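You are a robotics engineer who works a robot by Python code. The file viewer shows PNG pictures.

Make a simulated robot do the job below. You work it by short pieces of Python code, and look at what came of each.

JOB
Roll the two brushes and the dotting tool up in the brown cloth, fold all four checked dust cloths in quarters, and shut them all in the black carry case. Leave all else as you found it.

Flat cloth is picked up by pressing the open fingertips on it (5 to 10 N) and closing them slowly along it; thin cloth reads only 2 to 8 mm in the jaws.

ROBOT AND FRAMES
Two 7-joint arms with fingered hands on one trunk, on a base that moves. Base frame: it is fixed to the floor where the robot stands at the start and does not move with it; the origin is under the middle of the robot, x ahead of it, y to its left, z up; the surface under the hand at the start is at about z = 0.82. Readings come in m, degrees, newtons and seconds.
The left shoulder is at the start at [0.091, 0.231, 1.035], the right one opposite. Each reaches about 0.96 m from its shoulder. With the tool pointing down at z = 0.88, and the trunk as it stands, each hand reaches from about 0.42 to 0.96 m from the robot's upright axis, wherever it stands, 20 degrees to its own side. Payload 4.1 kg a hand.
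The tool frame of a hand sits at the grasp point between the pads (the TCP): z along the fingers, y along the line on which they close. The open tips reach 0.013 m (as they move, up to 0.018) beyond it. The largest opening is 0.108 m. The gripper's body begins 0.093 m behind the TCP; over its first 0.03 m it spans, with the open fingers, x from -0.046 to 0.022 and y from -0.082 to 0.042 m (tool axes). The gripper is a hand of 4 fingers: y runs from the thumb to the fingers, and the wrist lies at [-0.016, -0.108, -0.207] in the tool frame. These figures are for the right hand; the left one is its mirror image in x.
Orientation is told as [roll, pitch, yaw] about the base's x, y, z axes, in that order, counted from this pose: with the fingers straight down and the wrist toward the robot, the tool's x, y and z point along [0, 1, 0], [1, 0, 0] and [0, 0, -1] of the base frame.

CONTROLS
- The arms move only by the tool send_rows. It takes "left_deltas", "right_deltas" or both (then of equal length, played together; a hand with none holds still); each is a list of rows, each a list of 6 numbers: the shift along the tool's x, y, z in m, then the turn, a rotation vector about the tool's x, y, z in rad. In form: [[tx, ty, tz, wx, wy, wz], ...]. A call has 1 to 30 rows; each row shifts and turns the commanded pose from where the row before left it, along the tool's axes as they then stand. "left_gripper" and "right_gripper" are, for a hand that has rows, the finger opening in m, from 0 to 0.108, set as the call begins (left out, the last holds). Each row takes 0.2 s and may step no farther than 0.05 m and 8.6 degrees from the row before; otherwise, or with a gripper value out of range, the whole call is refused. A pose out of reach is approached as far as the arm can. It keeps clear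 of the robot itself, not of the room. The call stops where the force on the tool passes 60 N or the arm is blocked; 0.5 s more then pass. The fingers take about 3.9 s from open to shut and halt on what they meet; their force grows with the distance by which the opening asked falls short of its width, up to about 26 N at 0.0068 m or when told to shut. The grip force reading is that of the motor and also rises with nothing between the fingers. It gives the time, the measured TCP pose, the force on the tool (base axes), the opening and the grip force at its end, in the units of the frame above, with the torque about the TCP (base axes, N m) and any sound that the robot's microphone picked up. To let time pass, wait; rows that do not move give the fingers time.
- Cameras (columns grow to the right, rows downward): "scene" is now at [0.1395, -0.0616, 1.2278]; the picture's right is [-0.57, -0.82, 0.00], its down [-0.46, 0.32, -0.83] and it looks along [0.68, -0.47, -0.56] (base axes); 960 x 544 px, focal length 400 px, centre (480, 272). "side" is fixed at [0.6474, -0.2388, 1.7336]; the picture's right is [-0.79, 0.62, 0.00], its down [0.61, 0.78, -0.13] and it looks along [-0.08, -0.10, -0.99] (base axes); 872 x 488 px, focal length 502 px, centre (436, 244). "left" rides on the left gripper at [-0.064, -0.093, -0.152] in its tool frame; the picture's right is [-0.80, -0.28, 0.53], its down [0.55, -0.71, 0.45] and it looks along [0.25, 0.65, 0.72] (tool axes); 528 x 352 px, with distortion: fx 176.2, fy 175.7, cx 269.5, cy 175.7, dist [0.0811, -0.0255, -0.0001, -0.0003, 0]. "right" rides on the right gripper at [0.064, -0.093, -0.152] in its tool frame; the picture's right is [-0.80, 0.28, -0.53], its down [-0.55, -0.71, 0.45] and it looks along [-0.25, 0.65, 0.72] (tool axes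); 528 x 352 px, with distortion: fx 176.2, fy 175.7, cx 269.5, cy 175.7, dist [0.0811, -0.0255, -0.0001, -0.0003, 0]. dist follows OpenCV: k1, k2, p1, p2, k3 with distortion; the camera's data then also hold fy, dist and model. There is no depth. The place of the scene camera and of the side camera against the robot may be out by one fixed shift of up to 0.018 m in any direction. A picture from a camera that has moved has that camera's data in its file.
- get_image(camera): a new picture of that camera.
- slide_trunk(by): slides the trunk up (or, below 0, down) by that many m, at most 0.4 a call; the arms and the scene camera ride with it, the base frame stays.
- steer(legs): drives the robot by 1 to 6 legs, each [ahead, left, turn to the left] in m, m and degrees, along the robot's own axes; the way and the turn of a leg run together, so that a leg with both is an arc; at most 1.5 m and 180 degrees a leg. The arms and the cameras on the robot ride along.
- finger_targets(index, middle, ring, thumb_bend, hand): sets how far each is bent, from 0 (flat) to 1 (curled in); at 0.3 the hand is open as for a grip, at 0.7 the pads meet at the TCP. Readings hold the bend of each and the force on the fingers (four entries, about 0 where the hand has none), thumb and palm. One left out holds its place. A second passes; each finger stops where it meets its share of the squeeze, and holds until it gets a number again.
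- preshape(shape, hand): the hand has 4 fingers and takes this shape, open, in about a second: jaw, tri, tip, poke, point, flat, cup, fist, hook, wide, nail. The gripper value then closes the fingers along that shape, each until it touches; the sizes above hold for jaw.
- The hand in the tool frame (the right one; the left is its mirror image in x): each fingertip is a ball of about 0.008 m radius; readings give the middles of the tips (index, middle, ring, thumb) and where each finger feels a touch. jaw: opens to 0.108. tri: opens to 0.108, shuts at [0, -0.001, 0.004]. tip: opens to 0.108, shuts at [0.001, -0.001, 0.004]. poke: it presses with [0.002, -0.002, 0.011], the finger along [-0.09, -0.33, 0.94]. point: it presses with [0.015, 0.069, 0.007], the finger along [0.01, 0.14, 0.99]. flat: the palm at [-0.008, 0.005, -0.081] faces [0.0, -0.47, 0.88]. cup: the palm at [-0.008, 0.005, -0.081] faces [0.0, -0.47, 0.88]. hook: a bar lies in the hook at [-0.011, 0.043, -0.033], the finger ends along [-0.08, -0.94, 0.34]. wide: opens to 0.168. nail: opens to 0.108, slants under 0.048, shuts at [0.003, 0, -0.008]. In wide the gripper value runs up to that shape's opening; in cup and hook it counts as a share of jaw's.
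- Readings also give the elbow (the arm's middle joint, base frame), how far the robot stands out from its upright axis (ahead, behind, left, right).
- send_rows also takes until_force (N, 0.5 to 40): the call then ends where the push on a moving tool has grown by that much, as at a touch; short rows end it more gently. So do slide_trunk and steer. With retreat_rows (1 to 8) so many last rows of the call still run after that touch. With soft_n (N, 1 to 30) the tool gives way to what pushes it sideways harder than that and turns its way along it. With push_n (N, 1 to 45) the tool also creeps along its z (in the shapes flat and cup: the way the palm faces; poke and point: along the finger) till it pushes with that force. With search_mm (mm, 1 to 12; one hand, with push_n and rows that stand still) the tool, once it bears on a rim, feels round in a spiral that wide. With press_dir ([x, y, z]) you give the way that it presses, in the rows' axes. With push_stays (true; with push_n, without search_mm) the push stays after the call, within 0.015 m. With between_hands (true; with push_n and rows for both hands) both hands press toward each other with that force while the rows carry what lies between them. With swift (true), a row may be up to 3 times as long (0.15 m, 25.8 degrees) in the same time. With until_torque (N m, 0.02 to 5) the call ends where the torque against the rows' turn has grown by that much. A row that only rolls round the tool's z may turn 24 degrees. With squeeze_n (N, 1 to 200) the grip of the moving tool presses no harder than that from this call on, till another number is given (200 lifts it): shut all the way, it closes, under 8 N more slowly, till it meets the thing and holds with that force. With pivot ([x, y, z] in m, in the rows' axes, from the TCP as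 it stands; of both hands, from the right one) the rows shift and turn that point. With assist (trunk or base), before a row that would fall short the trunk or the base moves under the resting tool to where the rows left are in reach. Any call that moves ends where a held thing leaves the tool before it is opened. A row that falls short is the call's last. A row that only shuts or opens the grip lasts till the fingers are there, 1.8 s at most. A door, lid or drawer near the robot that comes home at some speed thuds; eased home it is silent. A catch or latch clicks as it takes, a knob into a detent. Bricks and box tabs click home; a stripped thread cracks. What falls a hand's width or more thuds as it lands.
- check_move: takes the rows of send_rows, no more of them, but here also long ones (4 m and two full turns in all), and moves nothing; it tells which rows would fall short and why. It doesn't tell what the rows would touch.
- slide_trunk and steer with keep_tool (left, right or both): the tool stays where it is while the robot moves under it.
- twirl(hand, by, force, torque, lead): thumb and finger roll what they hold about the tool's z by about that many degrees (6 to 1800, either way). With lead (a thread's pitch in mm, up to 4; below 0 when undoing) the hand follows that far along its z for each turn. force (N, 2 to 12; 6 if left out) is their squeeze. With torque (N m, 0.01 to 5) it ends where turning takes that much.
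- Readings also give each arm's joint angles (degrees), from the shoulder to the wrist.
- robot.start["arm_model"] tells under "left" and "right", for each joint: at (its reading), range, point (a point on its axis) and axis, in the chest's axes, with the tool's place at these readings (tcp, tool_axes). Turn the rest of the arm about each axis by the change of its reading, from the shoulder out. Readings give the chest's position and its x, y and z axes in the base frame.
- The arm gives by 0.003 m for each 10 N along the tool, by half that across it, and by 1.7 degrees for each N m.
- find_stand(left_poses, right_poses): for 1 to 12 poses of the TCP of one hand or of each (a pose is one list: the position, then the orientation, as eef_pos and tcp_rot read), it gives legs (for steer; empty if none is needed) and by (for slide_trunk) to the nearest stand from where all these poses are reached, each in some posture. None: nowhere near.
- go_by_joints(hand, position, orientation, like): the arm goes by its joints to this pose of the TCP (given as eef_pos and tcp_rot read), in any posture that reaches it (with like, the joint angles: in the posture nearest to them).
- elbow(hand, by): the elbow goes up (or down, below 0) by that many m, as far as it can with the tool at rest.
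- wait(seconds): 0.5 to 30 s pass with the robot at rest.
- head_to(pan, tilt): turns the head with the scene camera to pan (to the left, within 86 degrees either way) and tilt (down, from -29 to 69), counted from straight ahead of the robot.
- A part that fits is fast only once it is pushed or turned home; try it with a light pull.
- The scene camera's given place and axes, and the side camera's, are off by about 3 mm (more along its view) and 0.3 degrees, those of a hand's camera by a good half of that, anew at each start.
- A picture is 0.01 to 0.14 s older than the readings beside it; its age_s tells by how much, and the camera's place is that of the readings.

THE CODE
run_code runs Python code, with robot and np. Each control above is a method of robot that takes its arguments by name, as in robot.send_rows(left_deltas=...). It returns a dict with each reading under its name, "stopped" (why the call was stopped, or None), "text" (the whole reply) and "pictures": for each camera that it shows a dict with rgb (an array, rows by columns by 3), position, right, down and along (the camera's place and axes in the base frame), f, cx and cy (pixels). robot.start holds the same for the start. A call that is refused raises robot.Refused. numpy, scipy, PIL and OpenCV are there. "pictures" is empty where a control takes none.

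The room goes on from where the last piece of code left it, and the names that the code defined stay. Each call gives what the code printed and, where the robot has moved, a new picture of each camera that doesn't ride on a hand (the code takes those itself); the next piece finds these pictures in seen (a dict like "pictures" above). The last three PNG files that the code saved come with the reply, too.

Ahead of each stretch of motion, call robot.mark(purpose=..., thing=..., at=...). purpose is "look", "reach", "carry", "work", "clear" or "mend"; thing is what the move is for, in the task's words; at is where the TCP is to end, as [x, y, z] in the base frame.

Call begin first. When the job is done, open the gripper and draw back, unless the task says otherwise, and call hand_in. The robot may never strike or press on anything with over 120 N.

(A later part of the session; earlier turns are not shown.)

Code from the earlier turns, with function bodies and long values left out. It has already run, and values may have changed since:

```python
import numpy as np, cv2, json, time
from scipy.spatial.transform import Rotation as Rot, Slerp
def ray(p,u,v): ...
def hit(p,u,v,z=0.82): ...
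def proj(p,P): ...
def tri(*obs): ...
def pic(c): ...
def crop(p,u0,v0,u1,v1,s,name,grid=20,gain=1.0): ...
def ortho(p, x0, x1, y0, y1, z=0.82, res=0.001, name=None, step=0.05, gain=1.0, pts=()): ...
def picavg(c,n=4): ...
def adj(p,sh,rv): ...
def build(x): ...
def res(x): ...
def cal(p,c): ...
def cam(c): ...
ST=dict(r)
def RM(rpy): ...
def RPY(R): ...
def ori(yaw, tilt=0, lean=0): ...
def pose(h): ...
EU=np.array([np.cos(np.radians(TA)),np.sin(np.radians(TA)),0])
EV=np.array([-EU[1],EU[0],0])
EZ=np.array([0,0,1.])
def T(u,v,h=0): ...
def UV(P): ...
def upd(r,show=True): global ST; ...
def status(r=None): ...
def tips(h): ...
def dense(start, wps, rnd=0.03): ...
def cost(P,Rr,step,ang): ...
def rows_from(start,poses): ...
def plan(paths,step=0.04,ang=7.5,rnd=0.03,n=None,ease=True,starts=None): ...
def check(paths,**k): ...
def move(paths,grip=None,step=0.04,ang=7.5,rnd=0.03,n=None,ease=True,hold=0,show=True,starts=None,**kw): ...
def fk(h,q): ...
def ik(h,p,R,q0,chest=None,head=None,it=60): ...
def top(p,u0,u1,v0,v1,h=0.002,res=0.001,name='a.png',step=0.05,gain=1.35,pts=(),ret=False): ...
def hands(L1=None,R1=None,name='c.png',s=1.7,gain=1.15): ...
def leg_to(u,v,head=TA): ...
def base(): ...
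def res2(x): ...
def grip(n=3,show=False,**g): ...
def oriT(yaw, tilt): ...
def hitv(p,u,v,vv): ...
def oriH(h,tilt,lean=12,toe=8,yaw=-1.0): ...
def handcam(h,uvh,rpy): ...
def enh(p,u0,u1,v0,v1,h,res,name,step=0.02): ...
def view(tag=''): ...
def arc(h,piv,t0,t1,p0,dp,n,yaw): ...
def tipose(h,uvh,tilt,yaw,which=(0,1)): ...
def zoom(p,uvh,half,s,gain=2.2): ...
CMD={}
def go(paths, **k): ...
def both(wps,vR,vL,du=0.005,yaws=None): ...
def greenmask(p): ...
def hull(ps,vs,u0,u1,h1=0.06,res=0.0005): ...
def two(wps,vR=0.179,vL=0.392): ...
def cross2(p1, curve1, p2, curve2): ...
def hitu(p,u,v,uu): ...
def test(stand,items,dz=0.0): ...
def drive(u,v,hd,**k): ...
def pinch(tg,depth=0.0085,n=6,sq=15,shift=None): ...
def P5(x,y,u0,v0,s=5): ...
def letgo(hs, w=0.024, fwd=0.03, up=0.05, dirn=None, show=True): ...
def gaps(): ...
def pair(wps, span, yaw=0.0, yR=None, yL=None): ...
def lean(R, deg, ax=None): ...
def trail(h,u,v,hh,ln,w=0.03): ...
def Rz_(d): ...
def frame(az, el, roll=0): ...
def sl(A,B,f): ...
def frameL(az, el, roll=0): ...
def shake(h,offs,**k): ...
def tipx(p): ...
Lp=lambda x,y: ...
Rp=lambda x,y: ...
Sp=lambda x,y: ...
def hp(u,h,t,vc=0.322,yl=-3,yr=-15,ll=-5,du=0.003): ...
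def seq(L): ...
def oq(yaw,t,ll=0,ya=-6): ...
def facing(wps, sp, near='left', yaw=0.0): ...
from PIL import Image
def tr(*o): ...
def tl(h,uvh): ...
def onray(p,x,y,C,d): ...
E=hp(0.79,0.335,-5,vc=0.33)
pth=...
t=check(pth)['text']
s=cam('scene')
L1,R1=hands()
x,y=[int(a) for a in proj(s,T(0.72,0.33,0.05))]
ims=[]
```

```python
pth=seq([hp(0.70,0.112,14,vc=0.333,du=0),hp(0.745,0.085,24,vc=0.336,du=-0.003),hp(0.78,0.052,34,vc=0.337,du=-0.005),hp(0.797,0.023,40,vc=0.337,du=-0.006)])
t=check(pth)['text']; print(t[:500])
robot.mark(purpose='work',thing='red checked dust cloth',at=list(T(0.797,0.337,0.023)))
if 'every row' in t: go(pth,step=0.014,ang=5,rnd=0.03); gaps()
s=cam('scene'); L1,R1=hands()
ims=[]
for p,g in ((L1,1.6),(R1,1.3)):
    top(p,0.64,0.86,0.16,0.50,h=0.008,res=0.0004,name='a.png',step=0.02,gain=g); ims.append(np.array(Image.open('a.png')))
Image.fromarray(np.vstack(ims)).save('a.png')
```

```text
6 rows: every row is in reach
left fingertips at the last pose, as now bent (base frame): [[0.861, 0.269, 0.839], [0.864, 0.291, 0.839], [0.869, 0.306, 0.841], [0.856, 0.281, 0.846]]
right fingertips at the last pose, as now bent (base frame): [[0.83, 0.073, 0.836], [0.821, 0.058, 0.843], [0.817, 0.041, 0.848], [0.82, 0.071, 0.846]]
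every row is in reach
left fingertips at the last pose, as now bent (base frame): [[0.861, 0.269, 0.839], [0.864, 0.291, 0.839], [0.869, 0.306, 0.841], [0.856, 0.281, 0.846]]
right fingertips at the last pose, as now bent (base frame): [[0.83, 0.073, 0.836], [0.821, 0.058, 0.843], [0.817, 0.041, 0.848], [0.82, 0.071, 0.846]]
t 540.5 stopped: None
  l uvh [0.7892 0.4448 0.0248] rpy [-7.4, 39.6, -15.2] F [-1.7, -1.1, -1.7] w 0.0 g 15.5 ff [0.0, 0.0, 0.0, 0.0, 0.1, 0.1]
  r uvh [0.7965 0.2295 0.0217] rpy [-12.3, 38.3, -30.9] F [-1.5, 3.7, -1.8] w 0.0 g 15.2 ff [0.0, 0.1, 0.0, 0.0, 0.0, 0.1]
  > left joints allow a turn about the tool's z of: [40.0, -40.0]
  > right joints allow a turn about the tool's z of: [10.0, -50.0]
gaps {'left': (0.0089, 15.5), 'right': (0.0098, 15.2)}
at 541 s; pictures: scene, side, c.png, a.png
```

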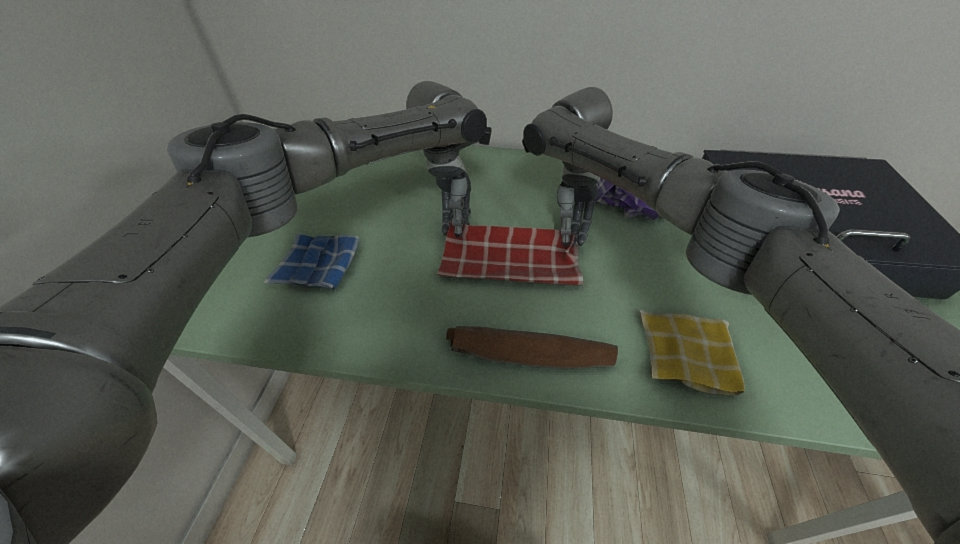

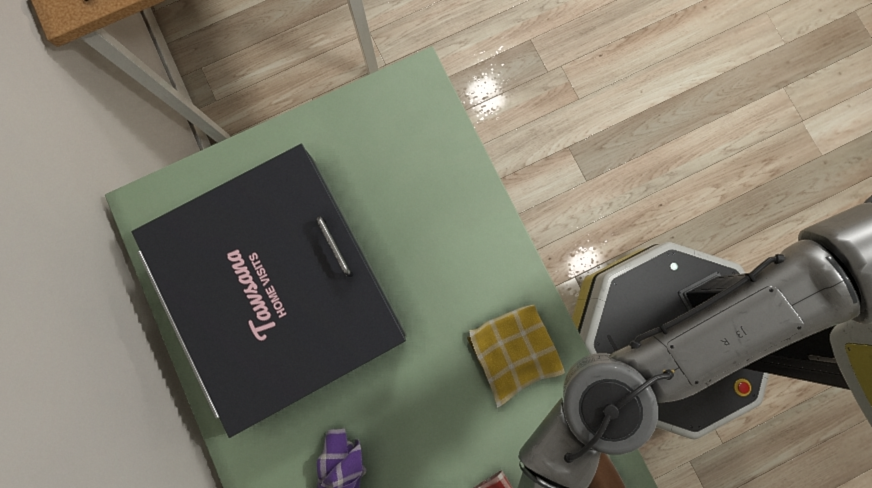

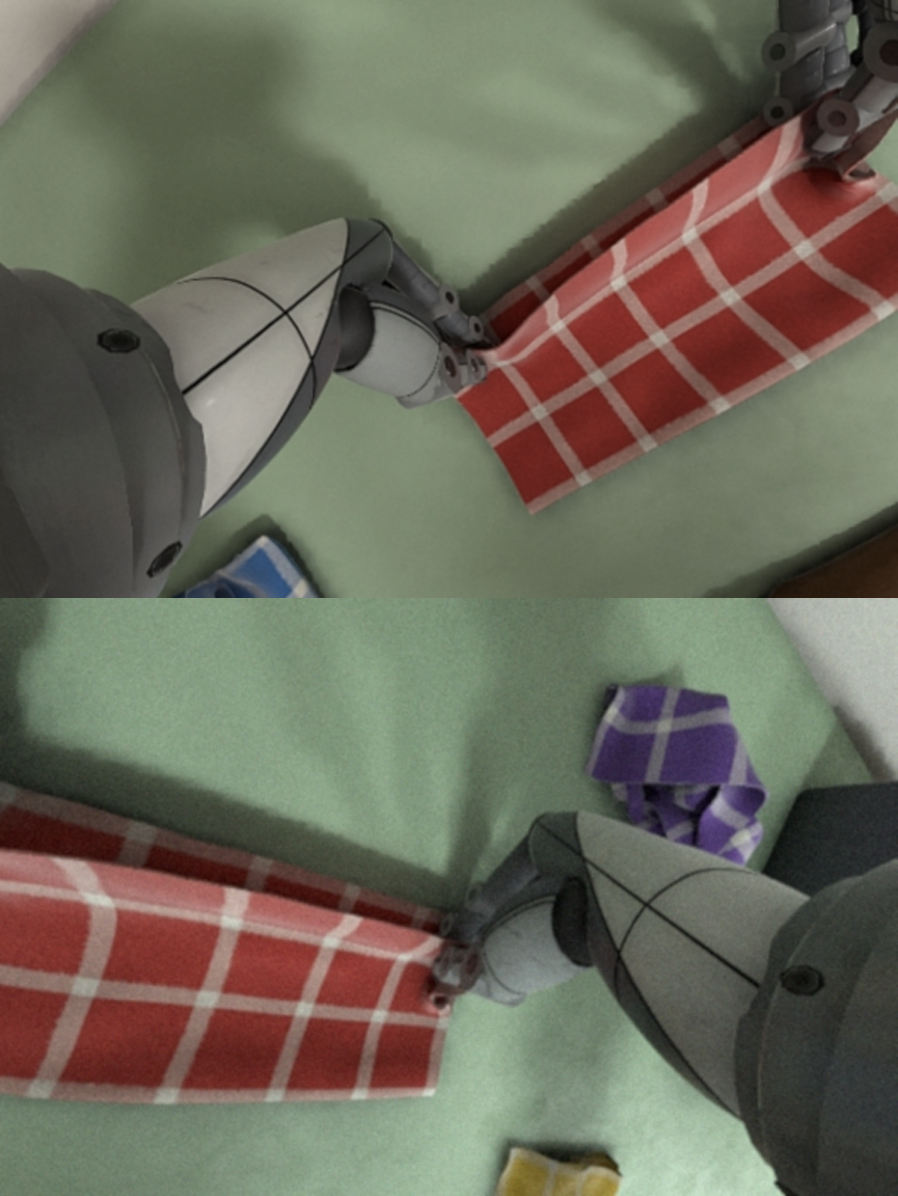

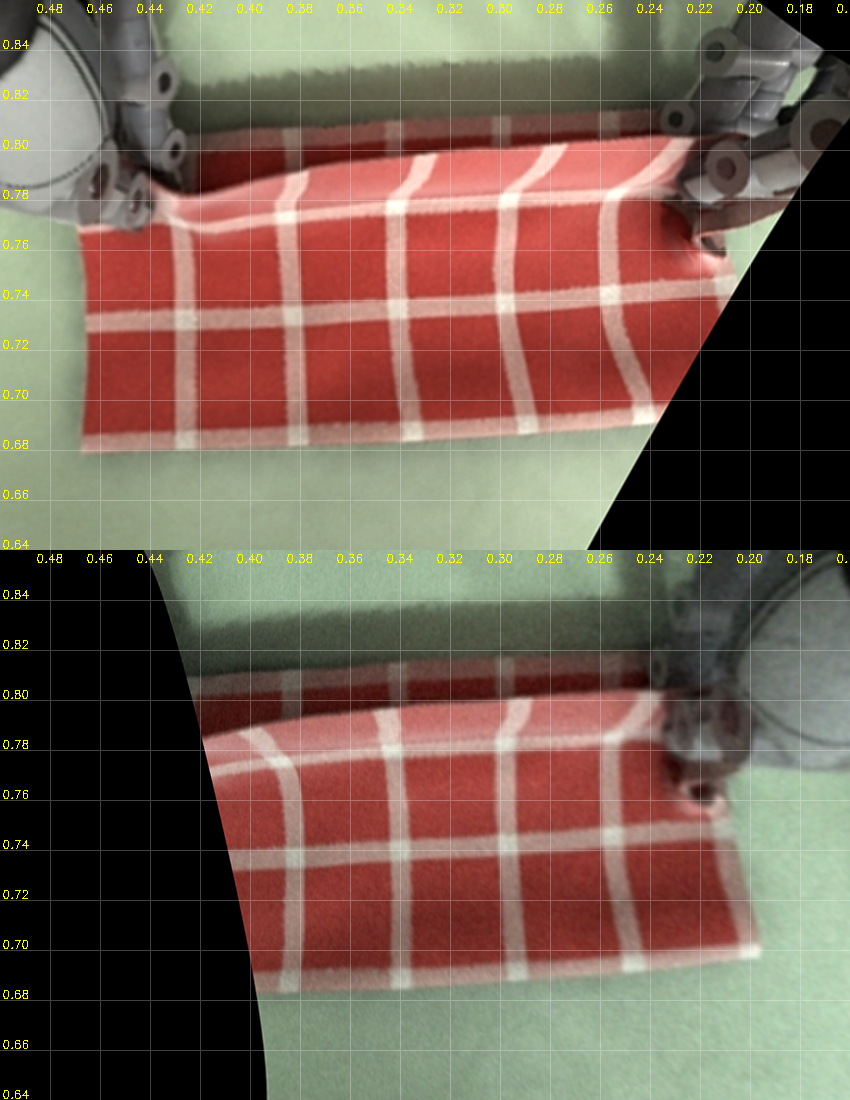

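```python
robot.mark(purpose='clear',thing='red checked dust cloth',at=list(T(0.825,0.337,0.075)))
a={};b={}
for h in ('left','right'):
    p,R=CMD[h]; y=R[:,1]; q=p-y*0.009
    Q=Rot.from_rotvec(np.radians(-12)*EV).as_matrix()
    a[h]=[(q,R)]; b[h]=[(q+EU*0.02+EZ*0.008,R),(q+EU*0.038+EZ*0.05,Q@R)]
t=check(b)['text']; print(t[:300].split('\n')[0])
go(a,n=5,ease=False,grip={'left':0.022,'right':0.022},show=False)
go(b,step=0.012,rnd=0.015)
s=cam('scene'); L1,R1=hands()
ims=[]
for p,g in ((s,1.8),(L1,1.6),(R1,1.3)):
    top(p,0.66,0.85,0.16,0.50,h=0.006,res=0.0005,name='a.png',step=0.02,gain=g); ims.append(np.array(Image.open('a.png')))
Image.fromarray(np.vstack(ims)).save('a.png')
```

```text
4 rows: every row is in reach
left fingertips at the last pose, as now bent (base frame): [[0.892, 0.263, 0.895], [0.896, 0.285, 0.895], [0.901, 0.3, 0.897], [0.888, 0.275, 0.9]]
right fingertips at the last pose, as now bent (base frame): [[0.862, 0.068, 0.892], [0.852, 0.053, 0.897], [0.847, 0.038, 0.902], [0.851, 0.067, 0.9]]
every row is in reach
t 544.4 stopped: None
  l uvh [0.8205 0.4454 0.0812] rpy [-6.5, 27.8, -14.7] F [-1.2, 0.0, -1.4] w 0.0232 g 0.0 ff [0.0, 0.0, 0.1, 0.0, 0.0, 0.0]
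  r uvh [0.828  0.2317 0.0776] rpy [-7.6, 27.3, -28.2] F [-0.8, 2.3, -1.1] w 0.0217 g 0.1 ff [0.0, 0.0, 0.0, 0.1, 0.0, 0.0]
  > left joints allow a turn about the tool's z of: [60.0, -50.0]
  > right joints allow a turn about the tool's z of: [30.0, -70.0]
at 544 s; pictures: scene, side, c.png, a.png
```

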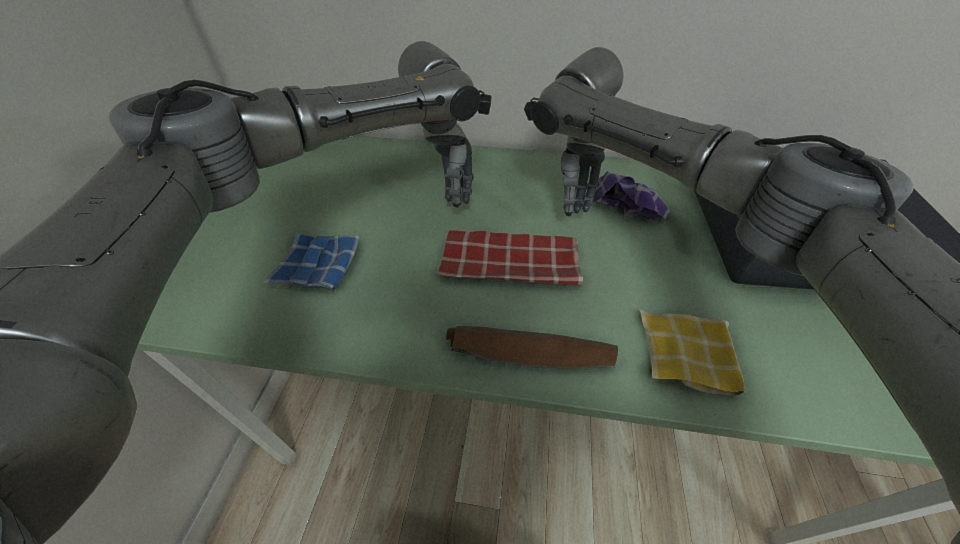

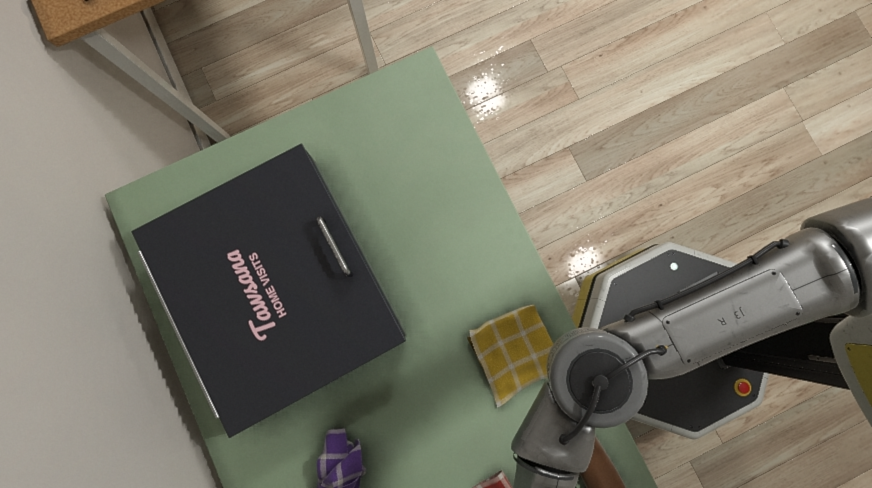

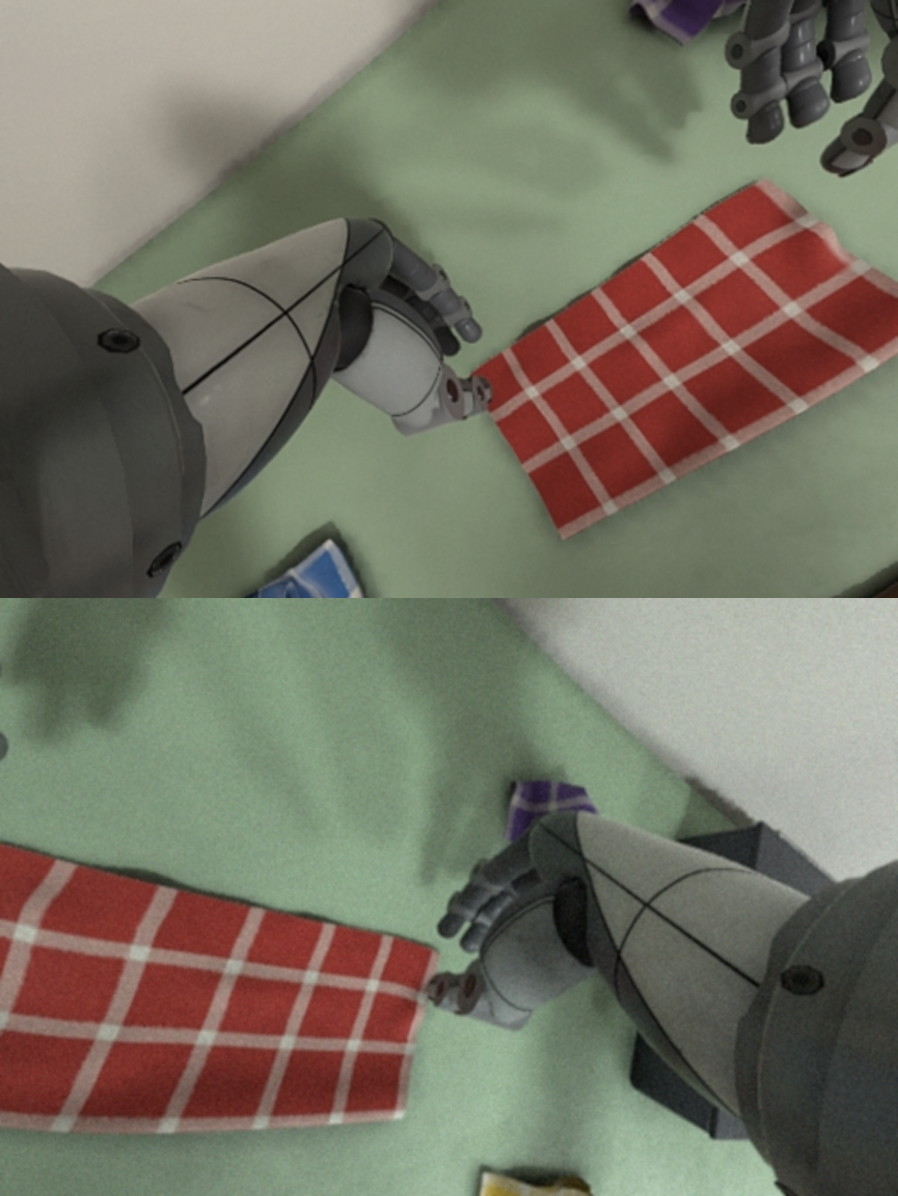

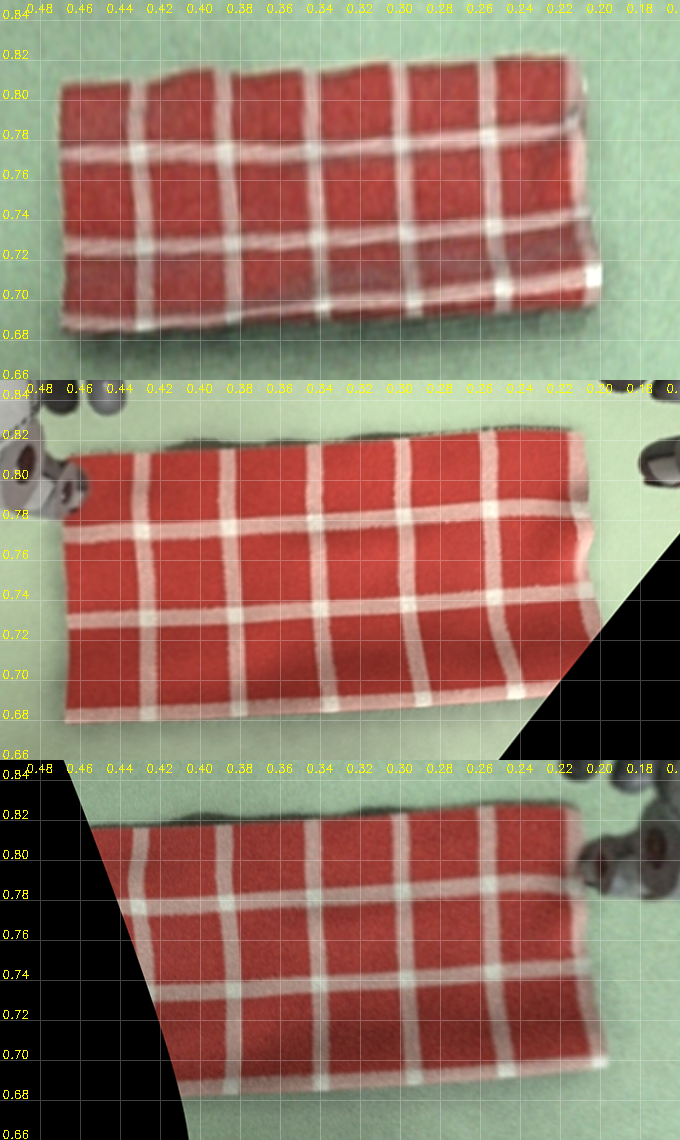

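```python
F=facing([(0.7535,0.3365,0.04,0)],0.093,yaw=2)
La=CMD['left'][1]; Ra=CMD['right'][1]; Lf=F['left'][0][1]; Rf=F['right'][0][1]
pth={'left':[(T(0.765,0.425,0.095),sl(La,Lf,0.4)),(T(0.715,0.385,0.08),sl(La,Lf,0.85)),F['left'][0]],
     'right':[(T(0.822,0.24,0.095),sl(Ra,Rf,0.4)),(T(0.808,0.28,0.08),sl(Ra,Rf,0.85)),F['right'][0]]}
t=check(pth)['text']; print(t[:300].split('\n')[0])
robot.mark(purpose='reach',thing='red checked dust cloth',at=list(T(0.8,0.338,0.008)))
if 'every row' in t:
    go(pth,grip={'left':0.039,'right':0.039},step=0.03,rnd=0.04,show=False)
    l=UV(F['left'][0][0]); r=UV(F['right'][0][0])
    pinch({'left':(l[0],l[1],Lf),'right':(r[0],r[1],Rf)},depth=0.0075,n=9)
gaps()
s=cam('scene'); L1,R1=hands()
x,y=[int(a) for a in proj(s,T(0.75,0.33,0.02))]
crop(s,x-100,max(0,y-60),x+100,y+60,5,'a.png',gain=1.7)
```

```text
16 rows: every row is in reach
left fingertips at the last pose, as now bent (base frame): [[0.748, 0.171, 0.855], [0.766, 0.168, 0.856], [0.784, 0.165, 0.86], [0.763, 0.208, 0.857]]
right fingertips at the last pose, as now bent (base frame): [[0.845, 0.193, 0.856], [0.864, 0.19, 0.856], [0.88, 0.187, 0.86], [0.848, 0.153, 0.857]]
every row is in reach
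t 550.2 stopped: None
  l uvh [0.705  0.3339 0.0131] rpy [0.3, -0.4, -99.0] F [-2.1, -0.8, 7.4] w 0.0394 g 0.0 ff [0.0, 0.0, 0.1, 0.0, 0.1, 0.1]
  r uvh [0.7988 0.3392 0.0137] rpy [-0.1, -0.1, 80.4] F [3.6, -1.6, 12.6] w 0.0387 g 0.1 ff [0.0, 0.0, 0.1, 0.0, 0.1, 0.0]
  > left joints allow a turn about the tool's z of: [60.0, -130.0]
  > right joints allow a turn about the tool's z of: [80.0, -10.0]
t 554.7 stopped: None
  l uvh [0.706  0.3337 0.0136] rpy [0.5, -0.1, -99.1] F [1.1, -1.9, 5.2] w 0.0 g 15.3 ff [0.1, 0.1, 0.1, 0.0, 0.0, 0.0]
  r uvh [0.7988 0.3393 0.0138] rpy [-0.2, 0.1, 80.4] F [2.3, -2.1, 11.4] w 0.0 g 15.3 ff [0.0, 0.1, 0.0, 0.0, 0.0, 0.0]
  > left joints allow a turn about the tool's z of: [60.0, -130.0]
  > right joints allow a turn about the tool's z of: [80.0, -10.0]
  gap left 0.0158
  gap right 0.0175
gaps {'left': (0.0158, 15.3), 'right': (0.0175, 15.3)}
at 555 s; pictures: scene, side, c.png, a.png
```

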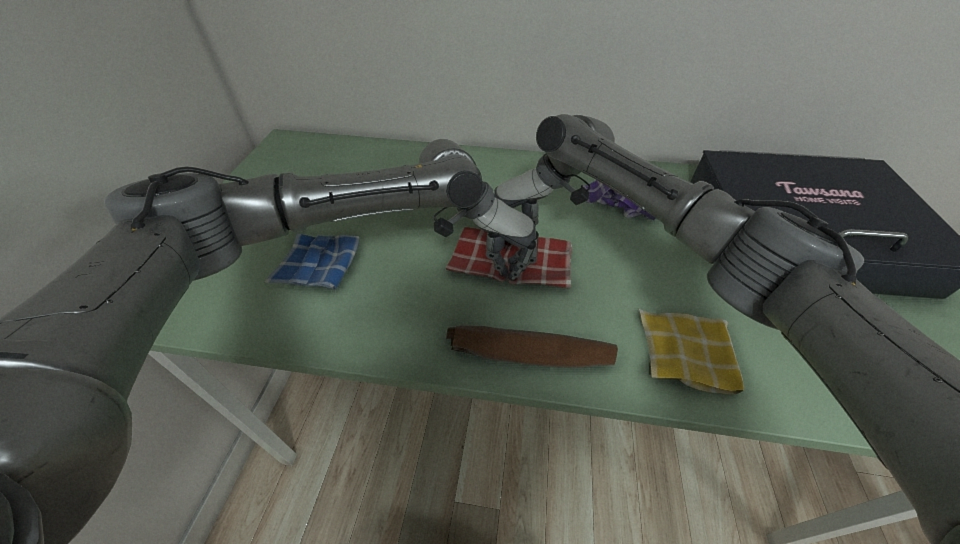

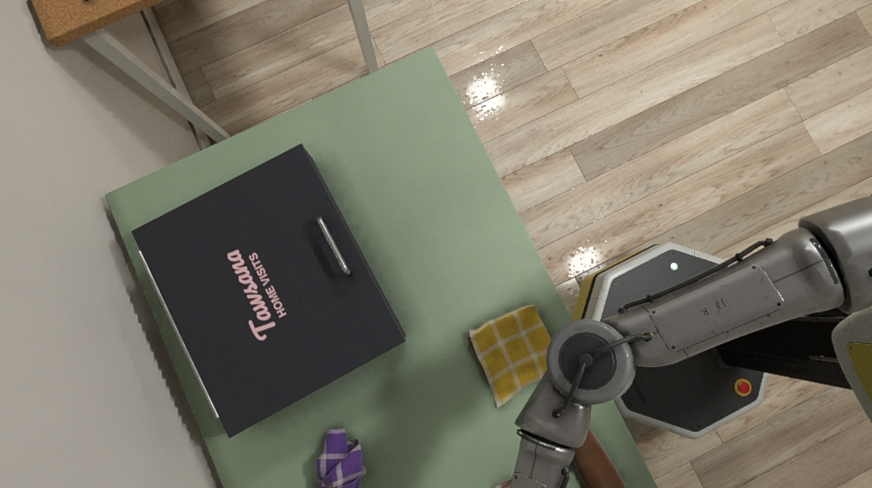

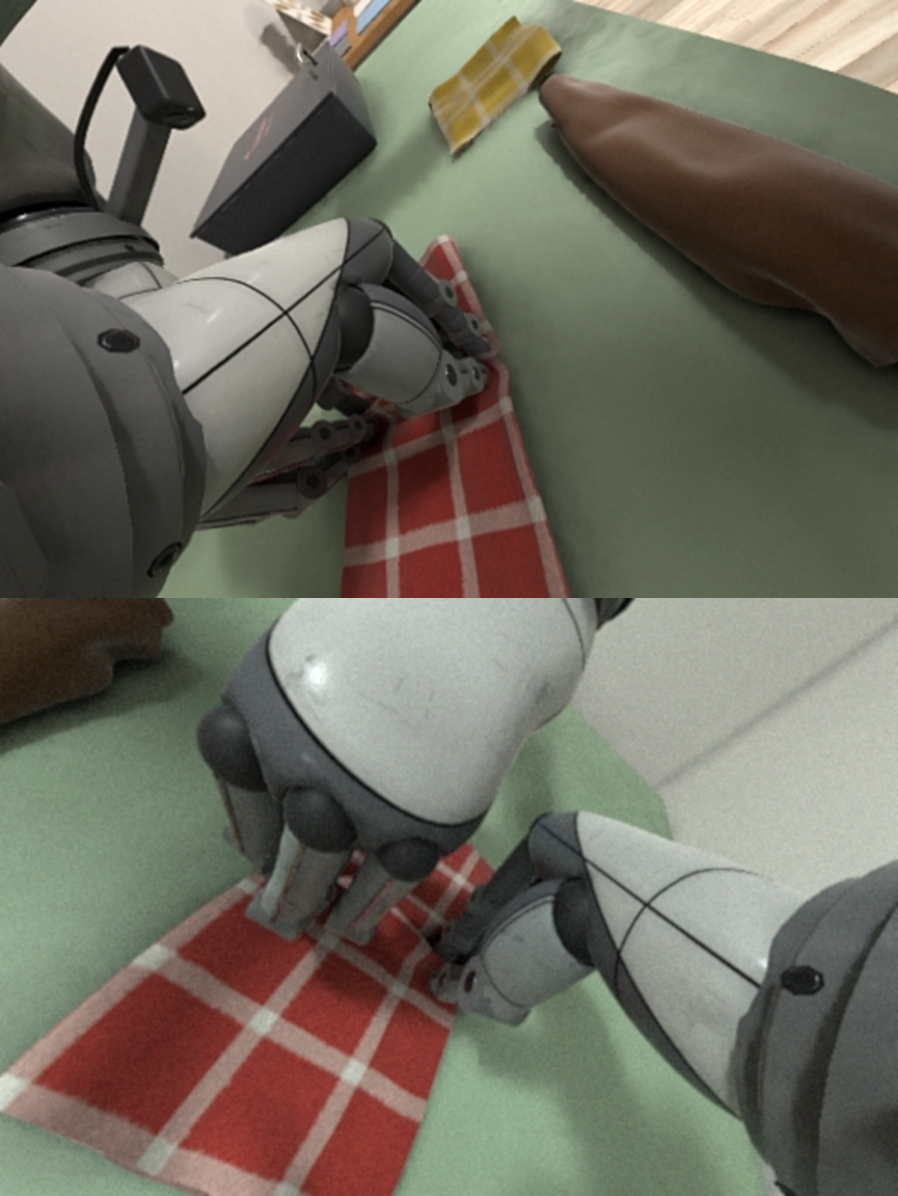

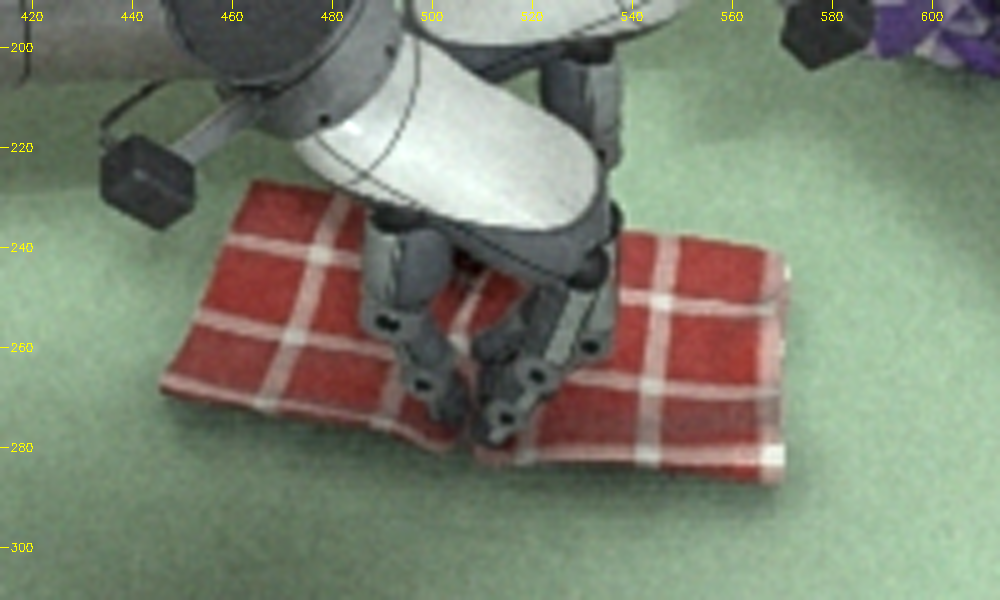

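```python
pth=facing([(0.7535,0.3365,0.07,0),(0.755,0.315,0.135,-2),(0.757,0.27,0.152,-5)],0.094,yaw=2)
robot.mark(purpose='work',thing='red checked dust cloth',at=list(T(0.8,0.27,0.152)))
print(check(pth)['text'][:40])
go(pth,step=0.016,rnd=0.04); gaps()
s=cam('scene'); L1,R1=hands()
x,y=[int(a) for a in proj(s,T(0.75,0.27,0.07))]
crop(s,x-80,max(0,y-70),x+80,y+70,6,'a.png',gain=1.7)
```

```text
6 rows: every row is in reach
left fingertips at the last pose, as now bent (base frame): [[0.739, 0.12, 0.963], [0.758, 0.116, 0.964], [0.776, 0.116, 0.966], [0.75, 0.133, 0.966]]
right fingertips at the last pose, as now bent (base frame): [[0.837, 0.108, 0.962], [0.852, 0.105, 0.961], [0.869, 0.102, 0.965], [0.84, 0.09, 0.961]]
every row is in reach
left fingertips at
t 557.7 stopped: None
  l uvh [0.7083 0.2667 0.1529] rpy [0.1, 5.0, -99.5] F [-0.7, -0.6, -3.6] w 0.0 g 14.9 ff [0.0, 0.1, 0.1, 0.0, 0.0, 0.1]
  r uvh [0.8035 0.2719 0.151 ] rpy [0.3, -5.1, 80.4] F [1.8, 1.4, -1.2] w 0.0 g 15.5 ff [0.1, 0.1, 0.0, 0.0, 0.0, 0.1]
  > left joints allow a turn about the tool's z of: [60.0, -140.0]
  > right joints allow a turn about the tool's z of: [80.0, -30.0]
gaps {'left': (0.0158, 14.9), 'right': (0.0158, 15.5)}
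at 559 s; pictures: scene, side, c.png, a.png
```

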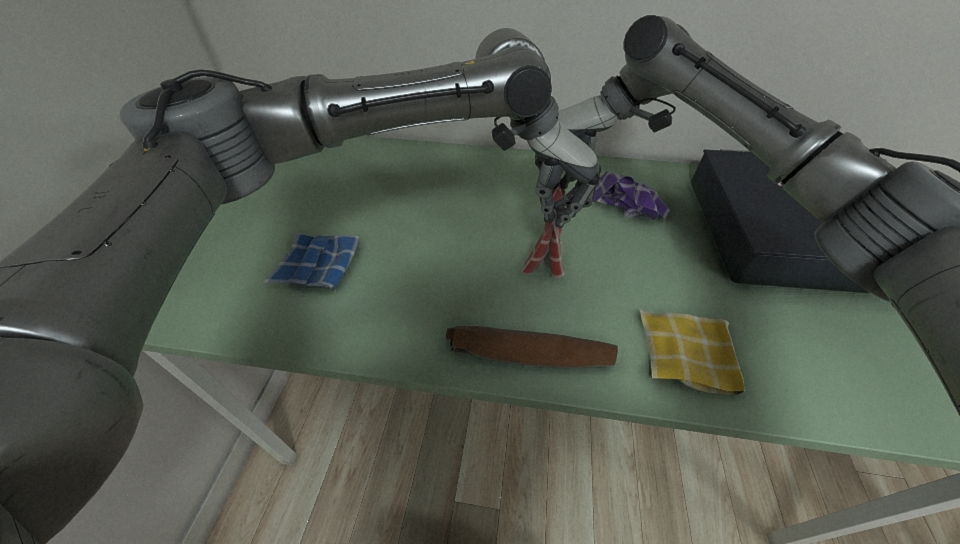

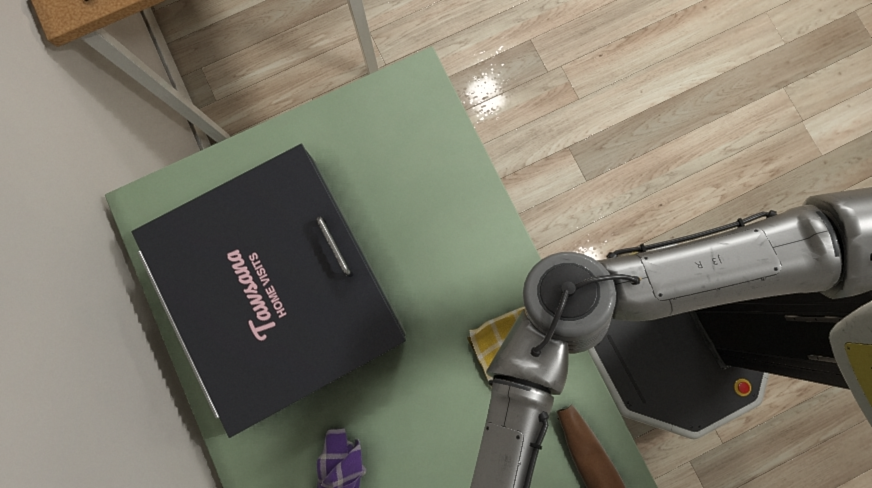

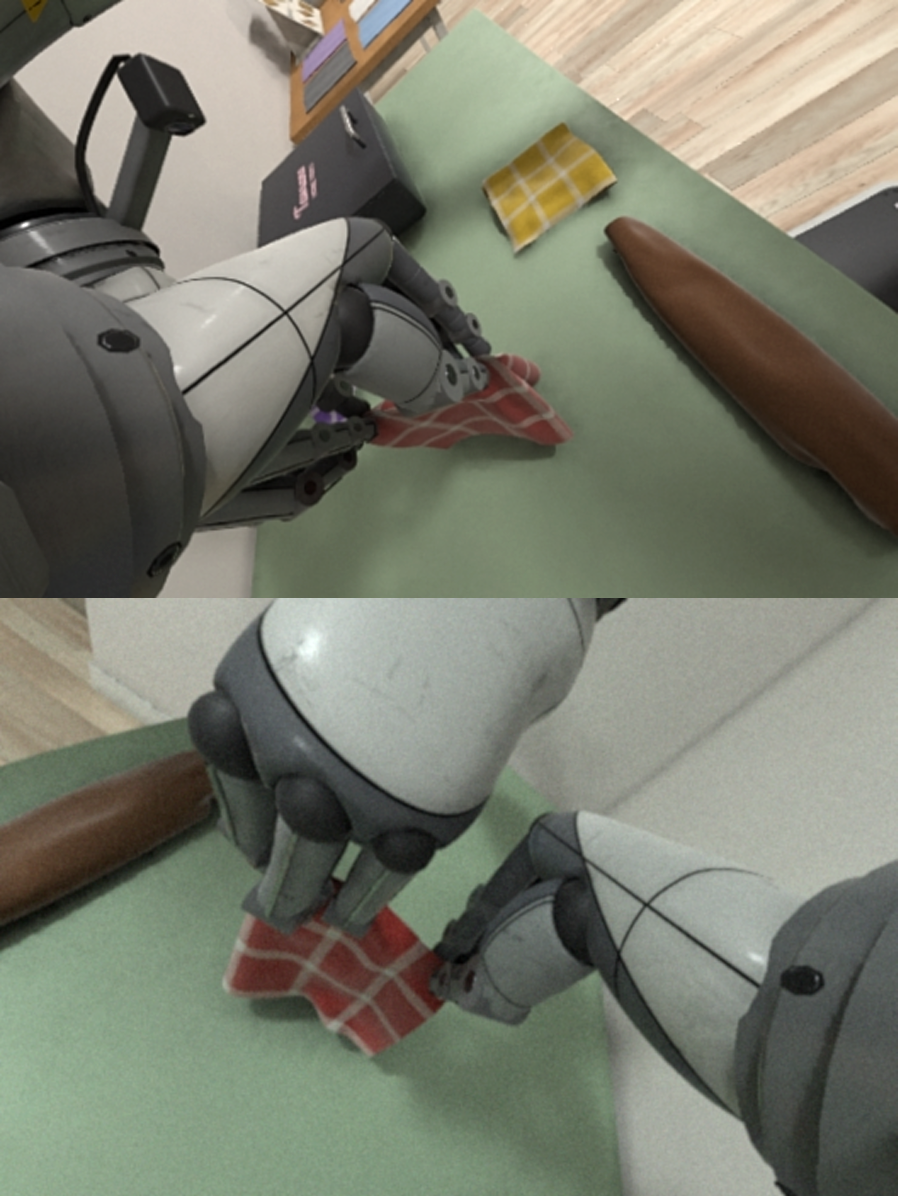

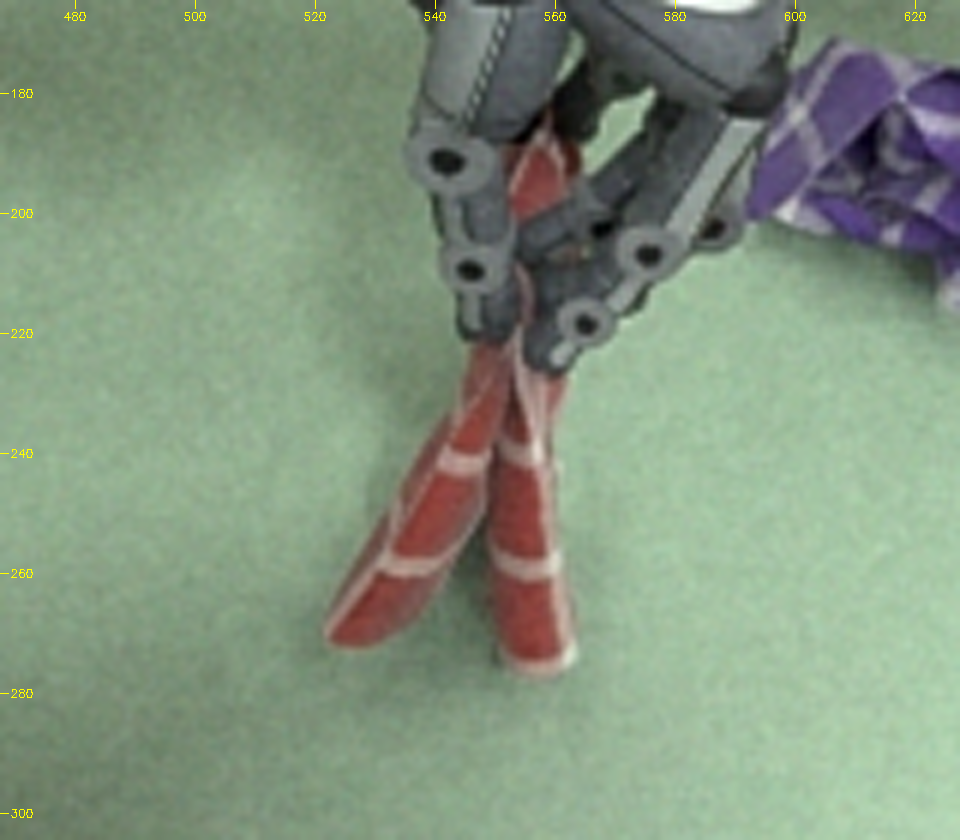

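```python
pth=facing([(0.757,0.23,0.134,-8),(0.757,0.18,0.113,-12),(0.757,0.13,0.08,-15),(0.757,0.085,0.046,-16),(0.757,0.05,0.026,-16)],0.093,yaw=1)
t=check(pth)['text']; print(t[:400])
robot.mark(purpose='work',thing='red checked dust cloth',at=list(T(0.8,0.05,0.026)))
if 'every row' in t: go(pth,step=0.013,rnd=0.04); gaps()
s=cam('scene'); sd=cam('side'); L1,R1=hands()
x,y=[int(a) for a in proj(s,T(0.75,0.11,0.01))]
crop(s,x-70,max(0,y-50),x+70,y+50,6,'a.png',gain=1.7)
```

```text
8 rows: every row is in reach
left fingertips at the last pose, as now bent (base frame): [[0.698, -0.093, 0.841], [0.717, -0.097, 0.841], [0.735, -0.098, 0.846], [0.709, -0.08, 0.846]]
right fingertips at the last pose, as now bent (base frame): [[0.793, -0.107, 0.844], [0.809, -0.11, 0.842], [0.826, -0.114, 0.847], [0.796, -0.123, 0.839]]
every row is in reach
left fingertips at the last pose, as now bent (base frame): [[0.698, -0.093, 0.841], [0.717, -0.097, 0.841], [0.735, -0.098, 0.846], [0.709, -0.08, 0.846]]
right fingertips at the last pose, as now bent (base frame): [[0.793, -0.107, 0.844], [0.809, -0.11, 0.842], [0.826, -0.114, 0.847], [0.796, -0.123, 0.839]]
t 564.1 stopped: None
  l uvh [0.711  0.0473 0.0261] rpy [0.4, 16.2, -100.1] F [-0.3, -2.4, -4.9] w 0.0 g 14.8 ff [0.1, 0.0, 0.0, 0.1, 0.1, 0.1]
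  r uvh [0.8031 0.0506 0.0244] rpy [0.2, -16.0, 79.6] F [3.2, -0.1, -1.3] w 0.0 g 14.8 ff [0.1, 0.0, 0.1, 0.1, 0.0, 0.1]
  > left joints allow a turn about the tool's z of: [0.0, -70.0]
  > right joints allow a turn about the tool's z of: [80.0, -10.0]
gaps {'left': (0.0161, 14.8), 'right': (0.0158, 14.8)}
at 564 s; pictures: scene, side, c.png, a.png
```

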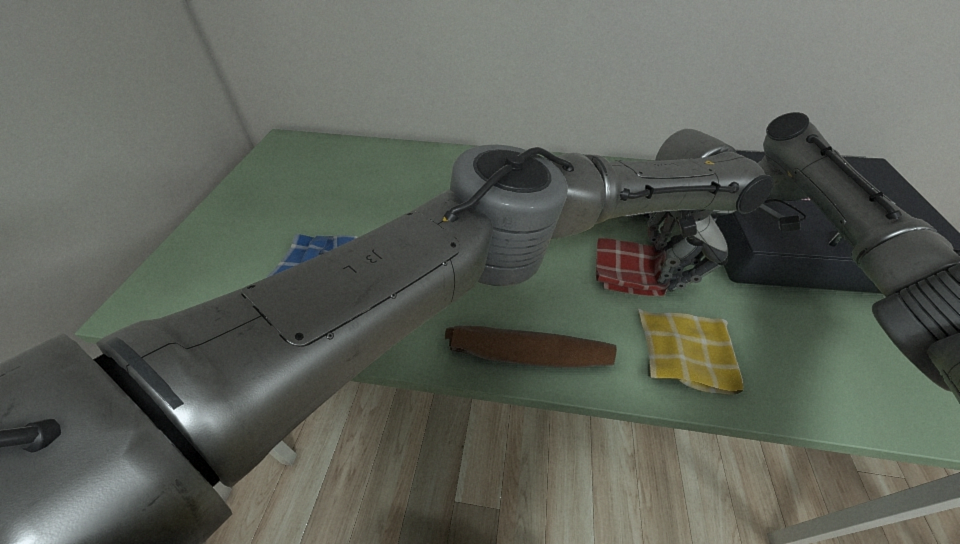

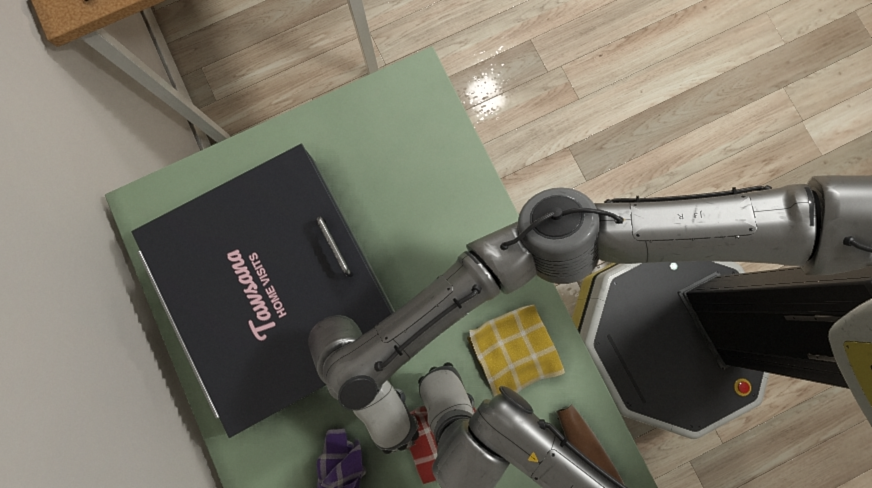

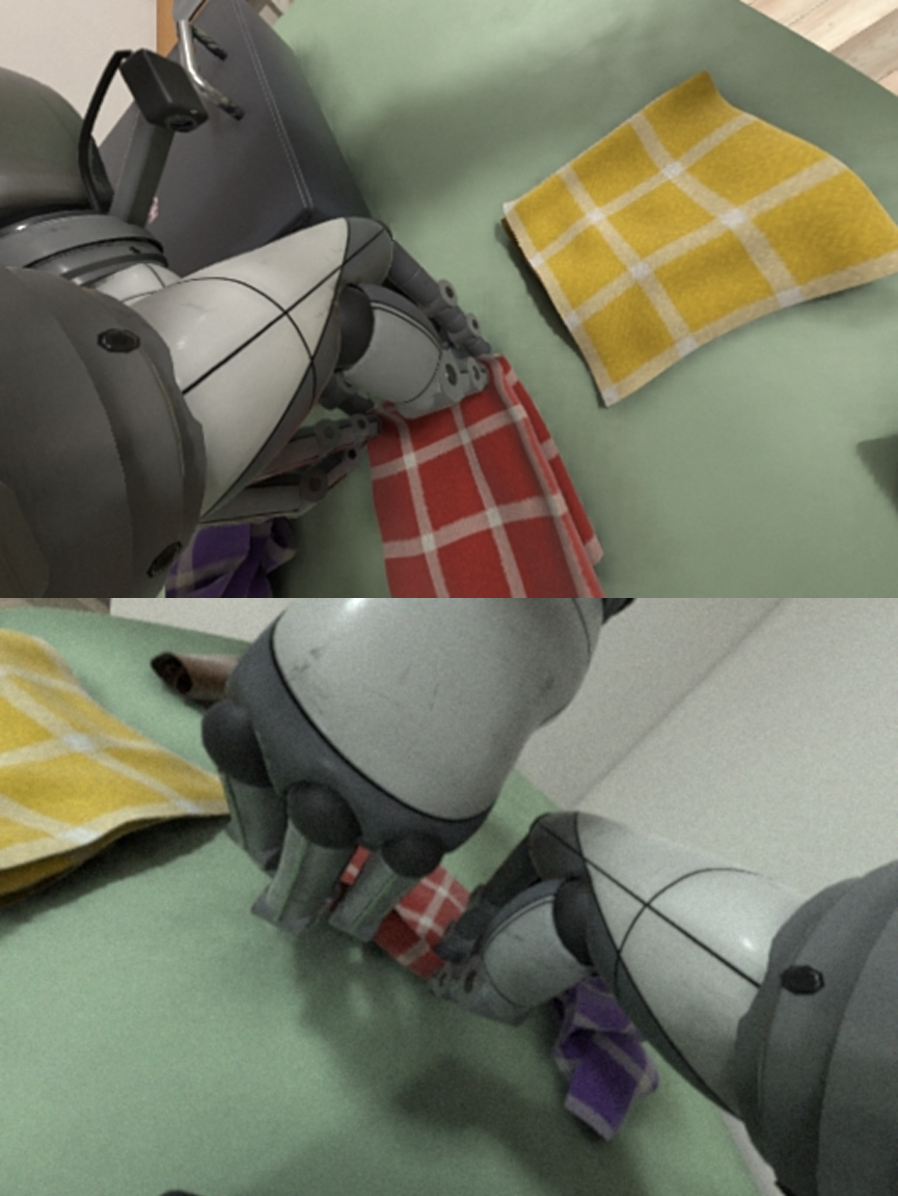

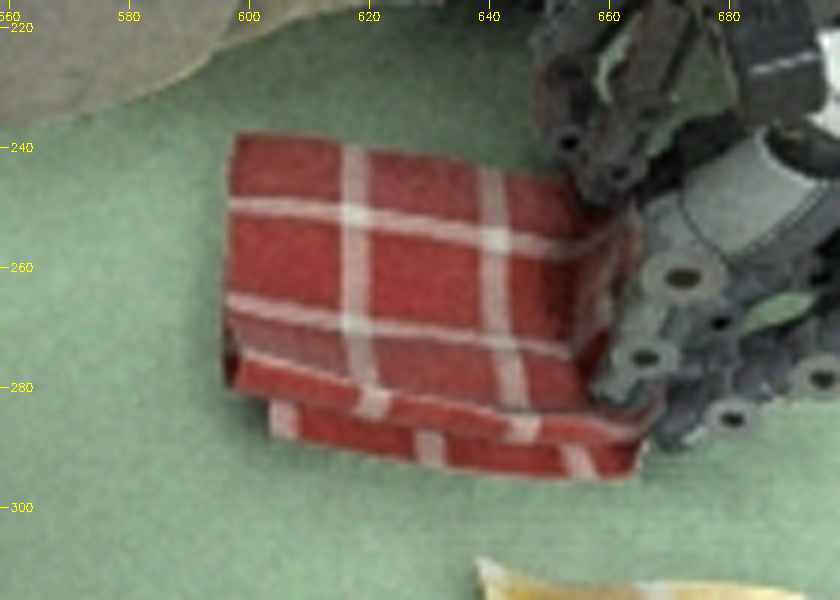

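```python
robot.mark(purpose='clear',thing='red checked dust cloth',at=list(T(0.81,0.045,0.09)))
a={};b={}
for h in ('left','right'):
    p,R=CMD[h]; a[h]=[(p+EZ*0.001,R)]
    b[h]=[(p-EV*0.007+EZ*0.022,R),(p-EV*0.004+EZ*0.06+EU*(0.0 if h=='left' else 0.012),lean(R,8))]
go(a,n=5,ease=False,grip={'left':0.026,'right':0.026},show=False)
go(b,step=0.015,rnd=0.015)
s=cam('scene'); sd=cam('side'); L1,R1=hands()
Image.fromarray(np.vstack([np.hstack([zoom(s,(0.76,0.11,0.01),50,5,1.6),zoom(sd,(0.95,0.09,0.02),50,5,1.6)]),np.hstack([zoom(R1,(0.95,0.09,0.02),62,500/124,1.6),zoom(L1,(0.95,0.09,0.02),62,500/124,1.6)])])).save('a.png')
```

```text
t 568.5 stopped: None
  l uvh [0.7086 0.0458 0.0874] rpy [0.0, 8.6, -100.4] F [-1.1, -2.2, -4.3] w 0.0254 g 0.0 ff [0.0, 0.0, 0.0, 0.0, 0.0, 0.0]
  r uvh [0.8144 0.0473 0.085 ] rpy [0.2, -8.2, 79.6] F [3.3, -0.2, -3.3] w 0.0273 g 0.0 ff [0.1, 0.1, 0.1, 0.1, 0.1, 0.1]
  > left joints allow a turn about the tool's z of: [10.0, -90.0]
  > right joints allow a turn about the tool's z of: [80.0, -20.0]
at 569 s; pictures: scene, side, c.png, a.png
```

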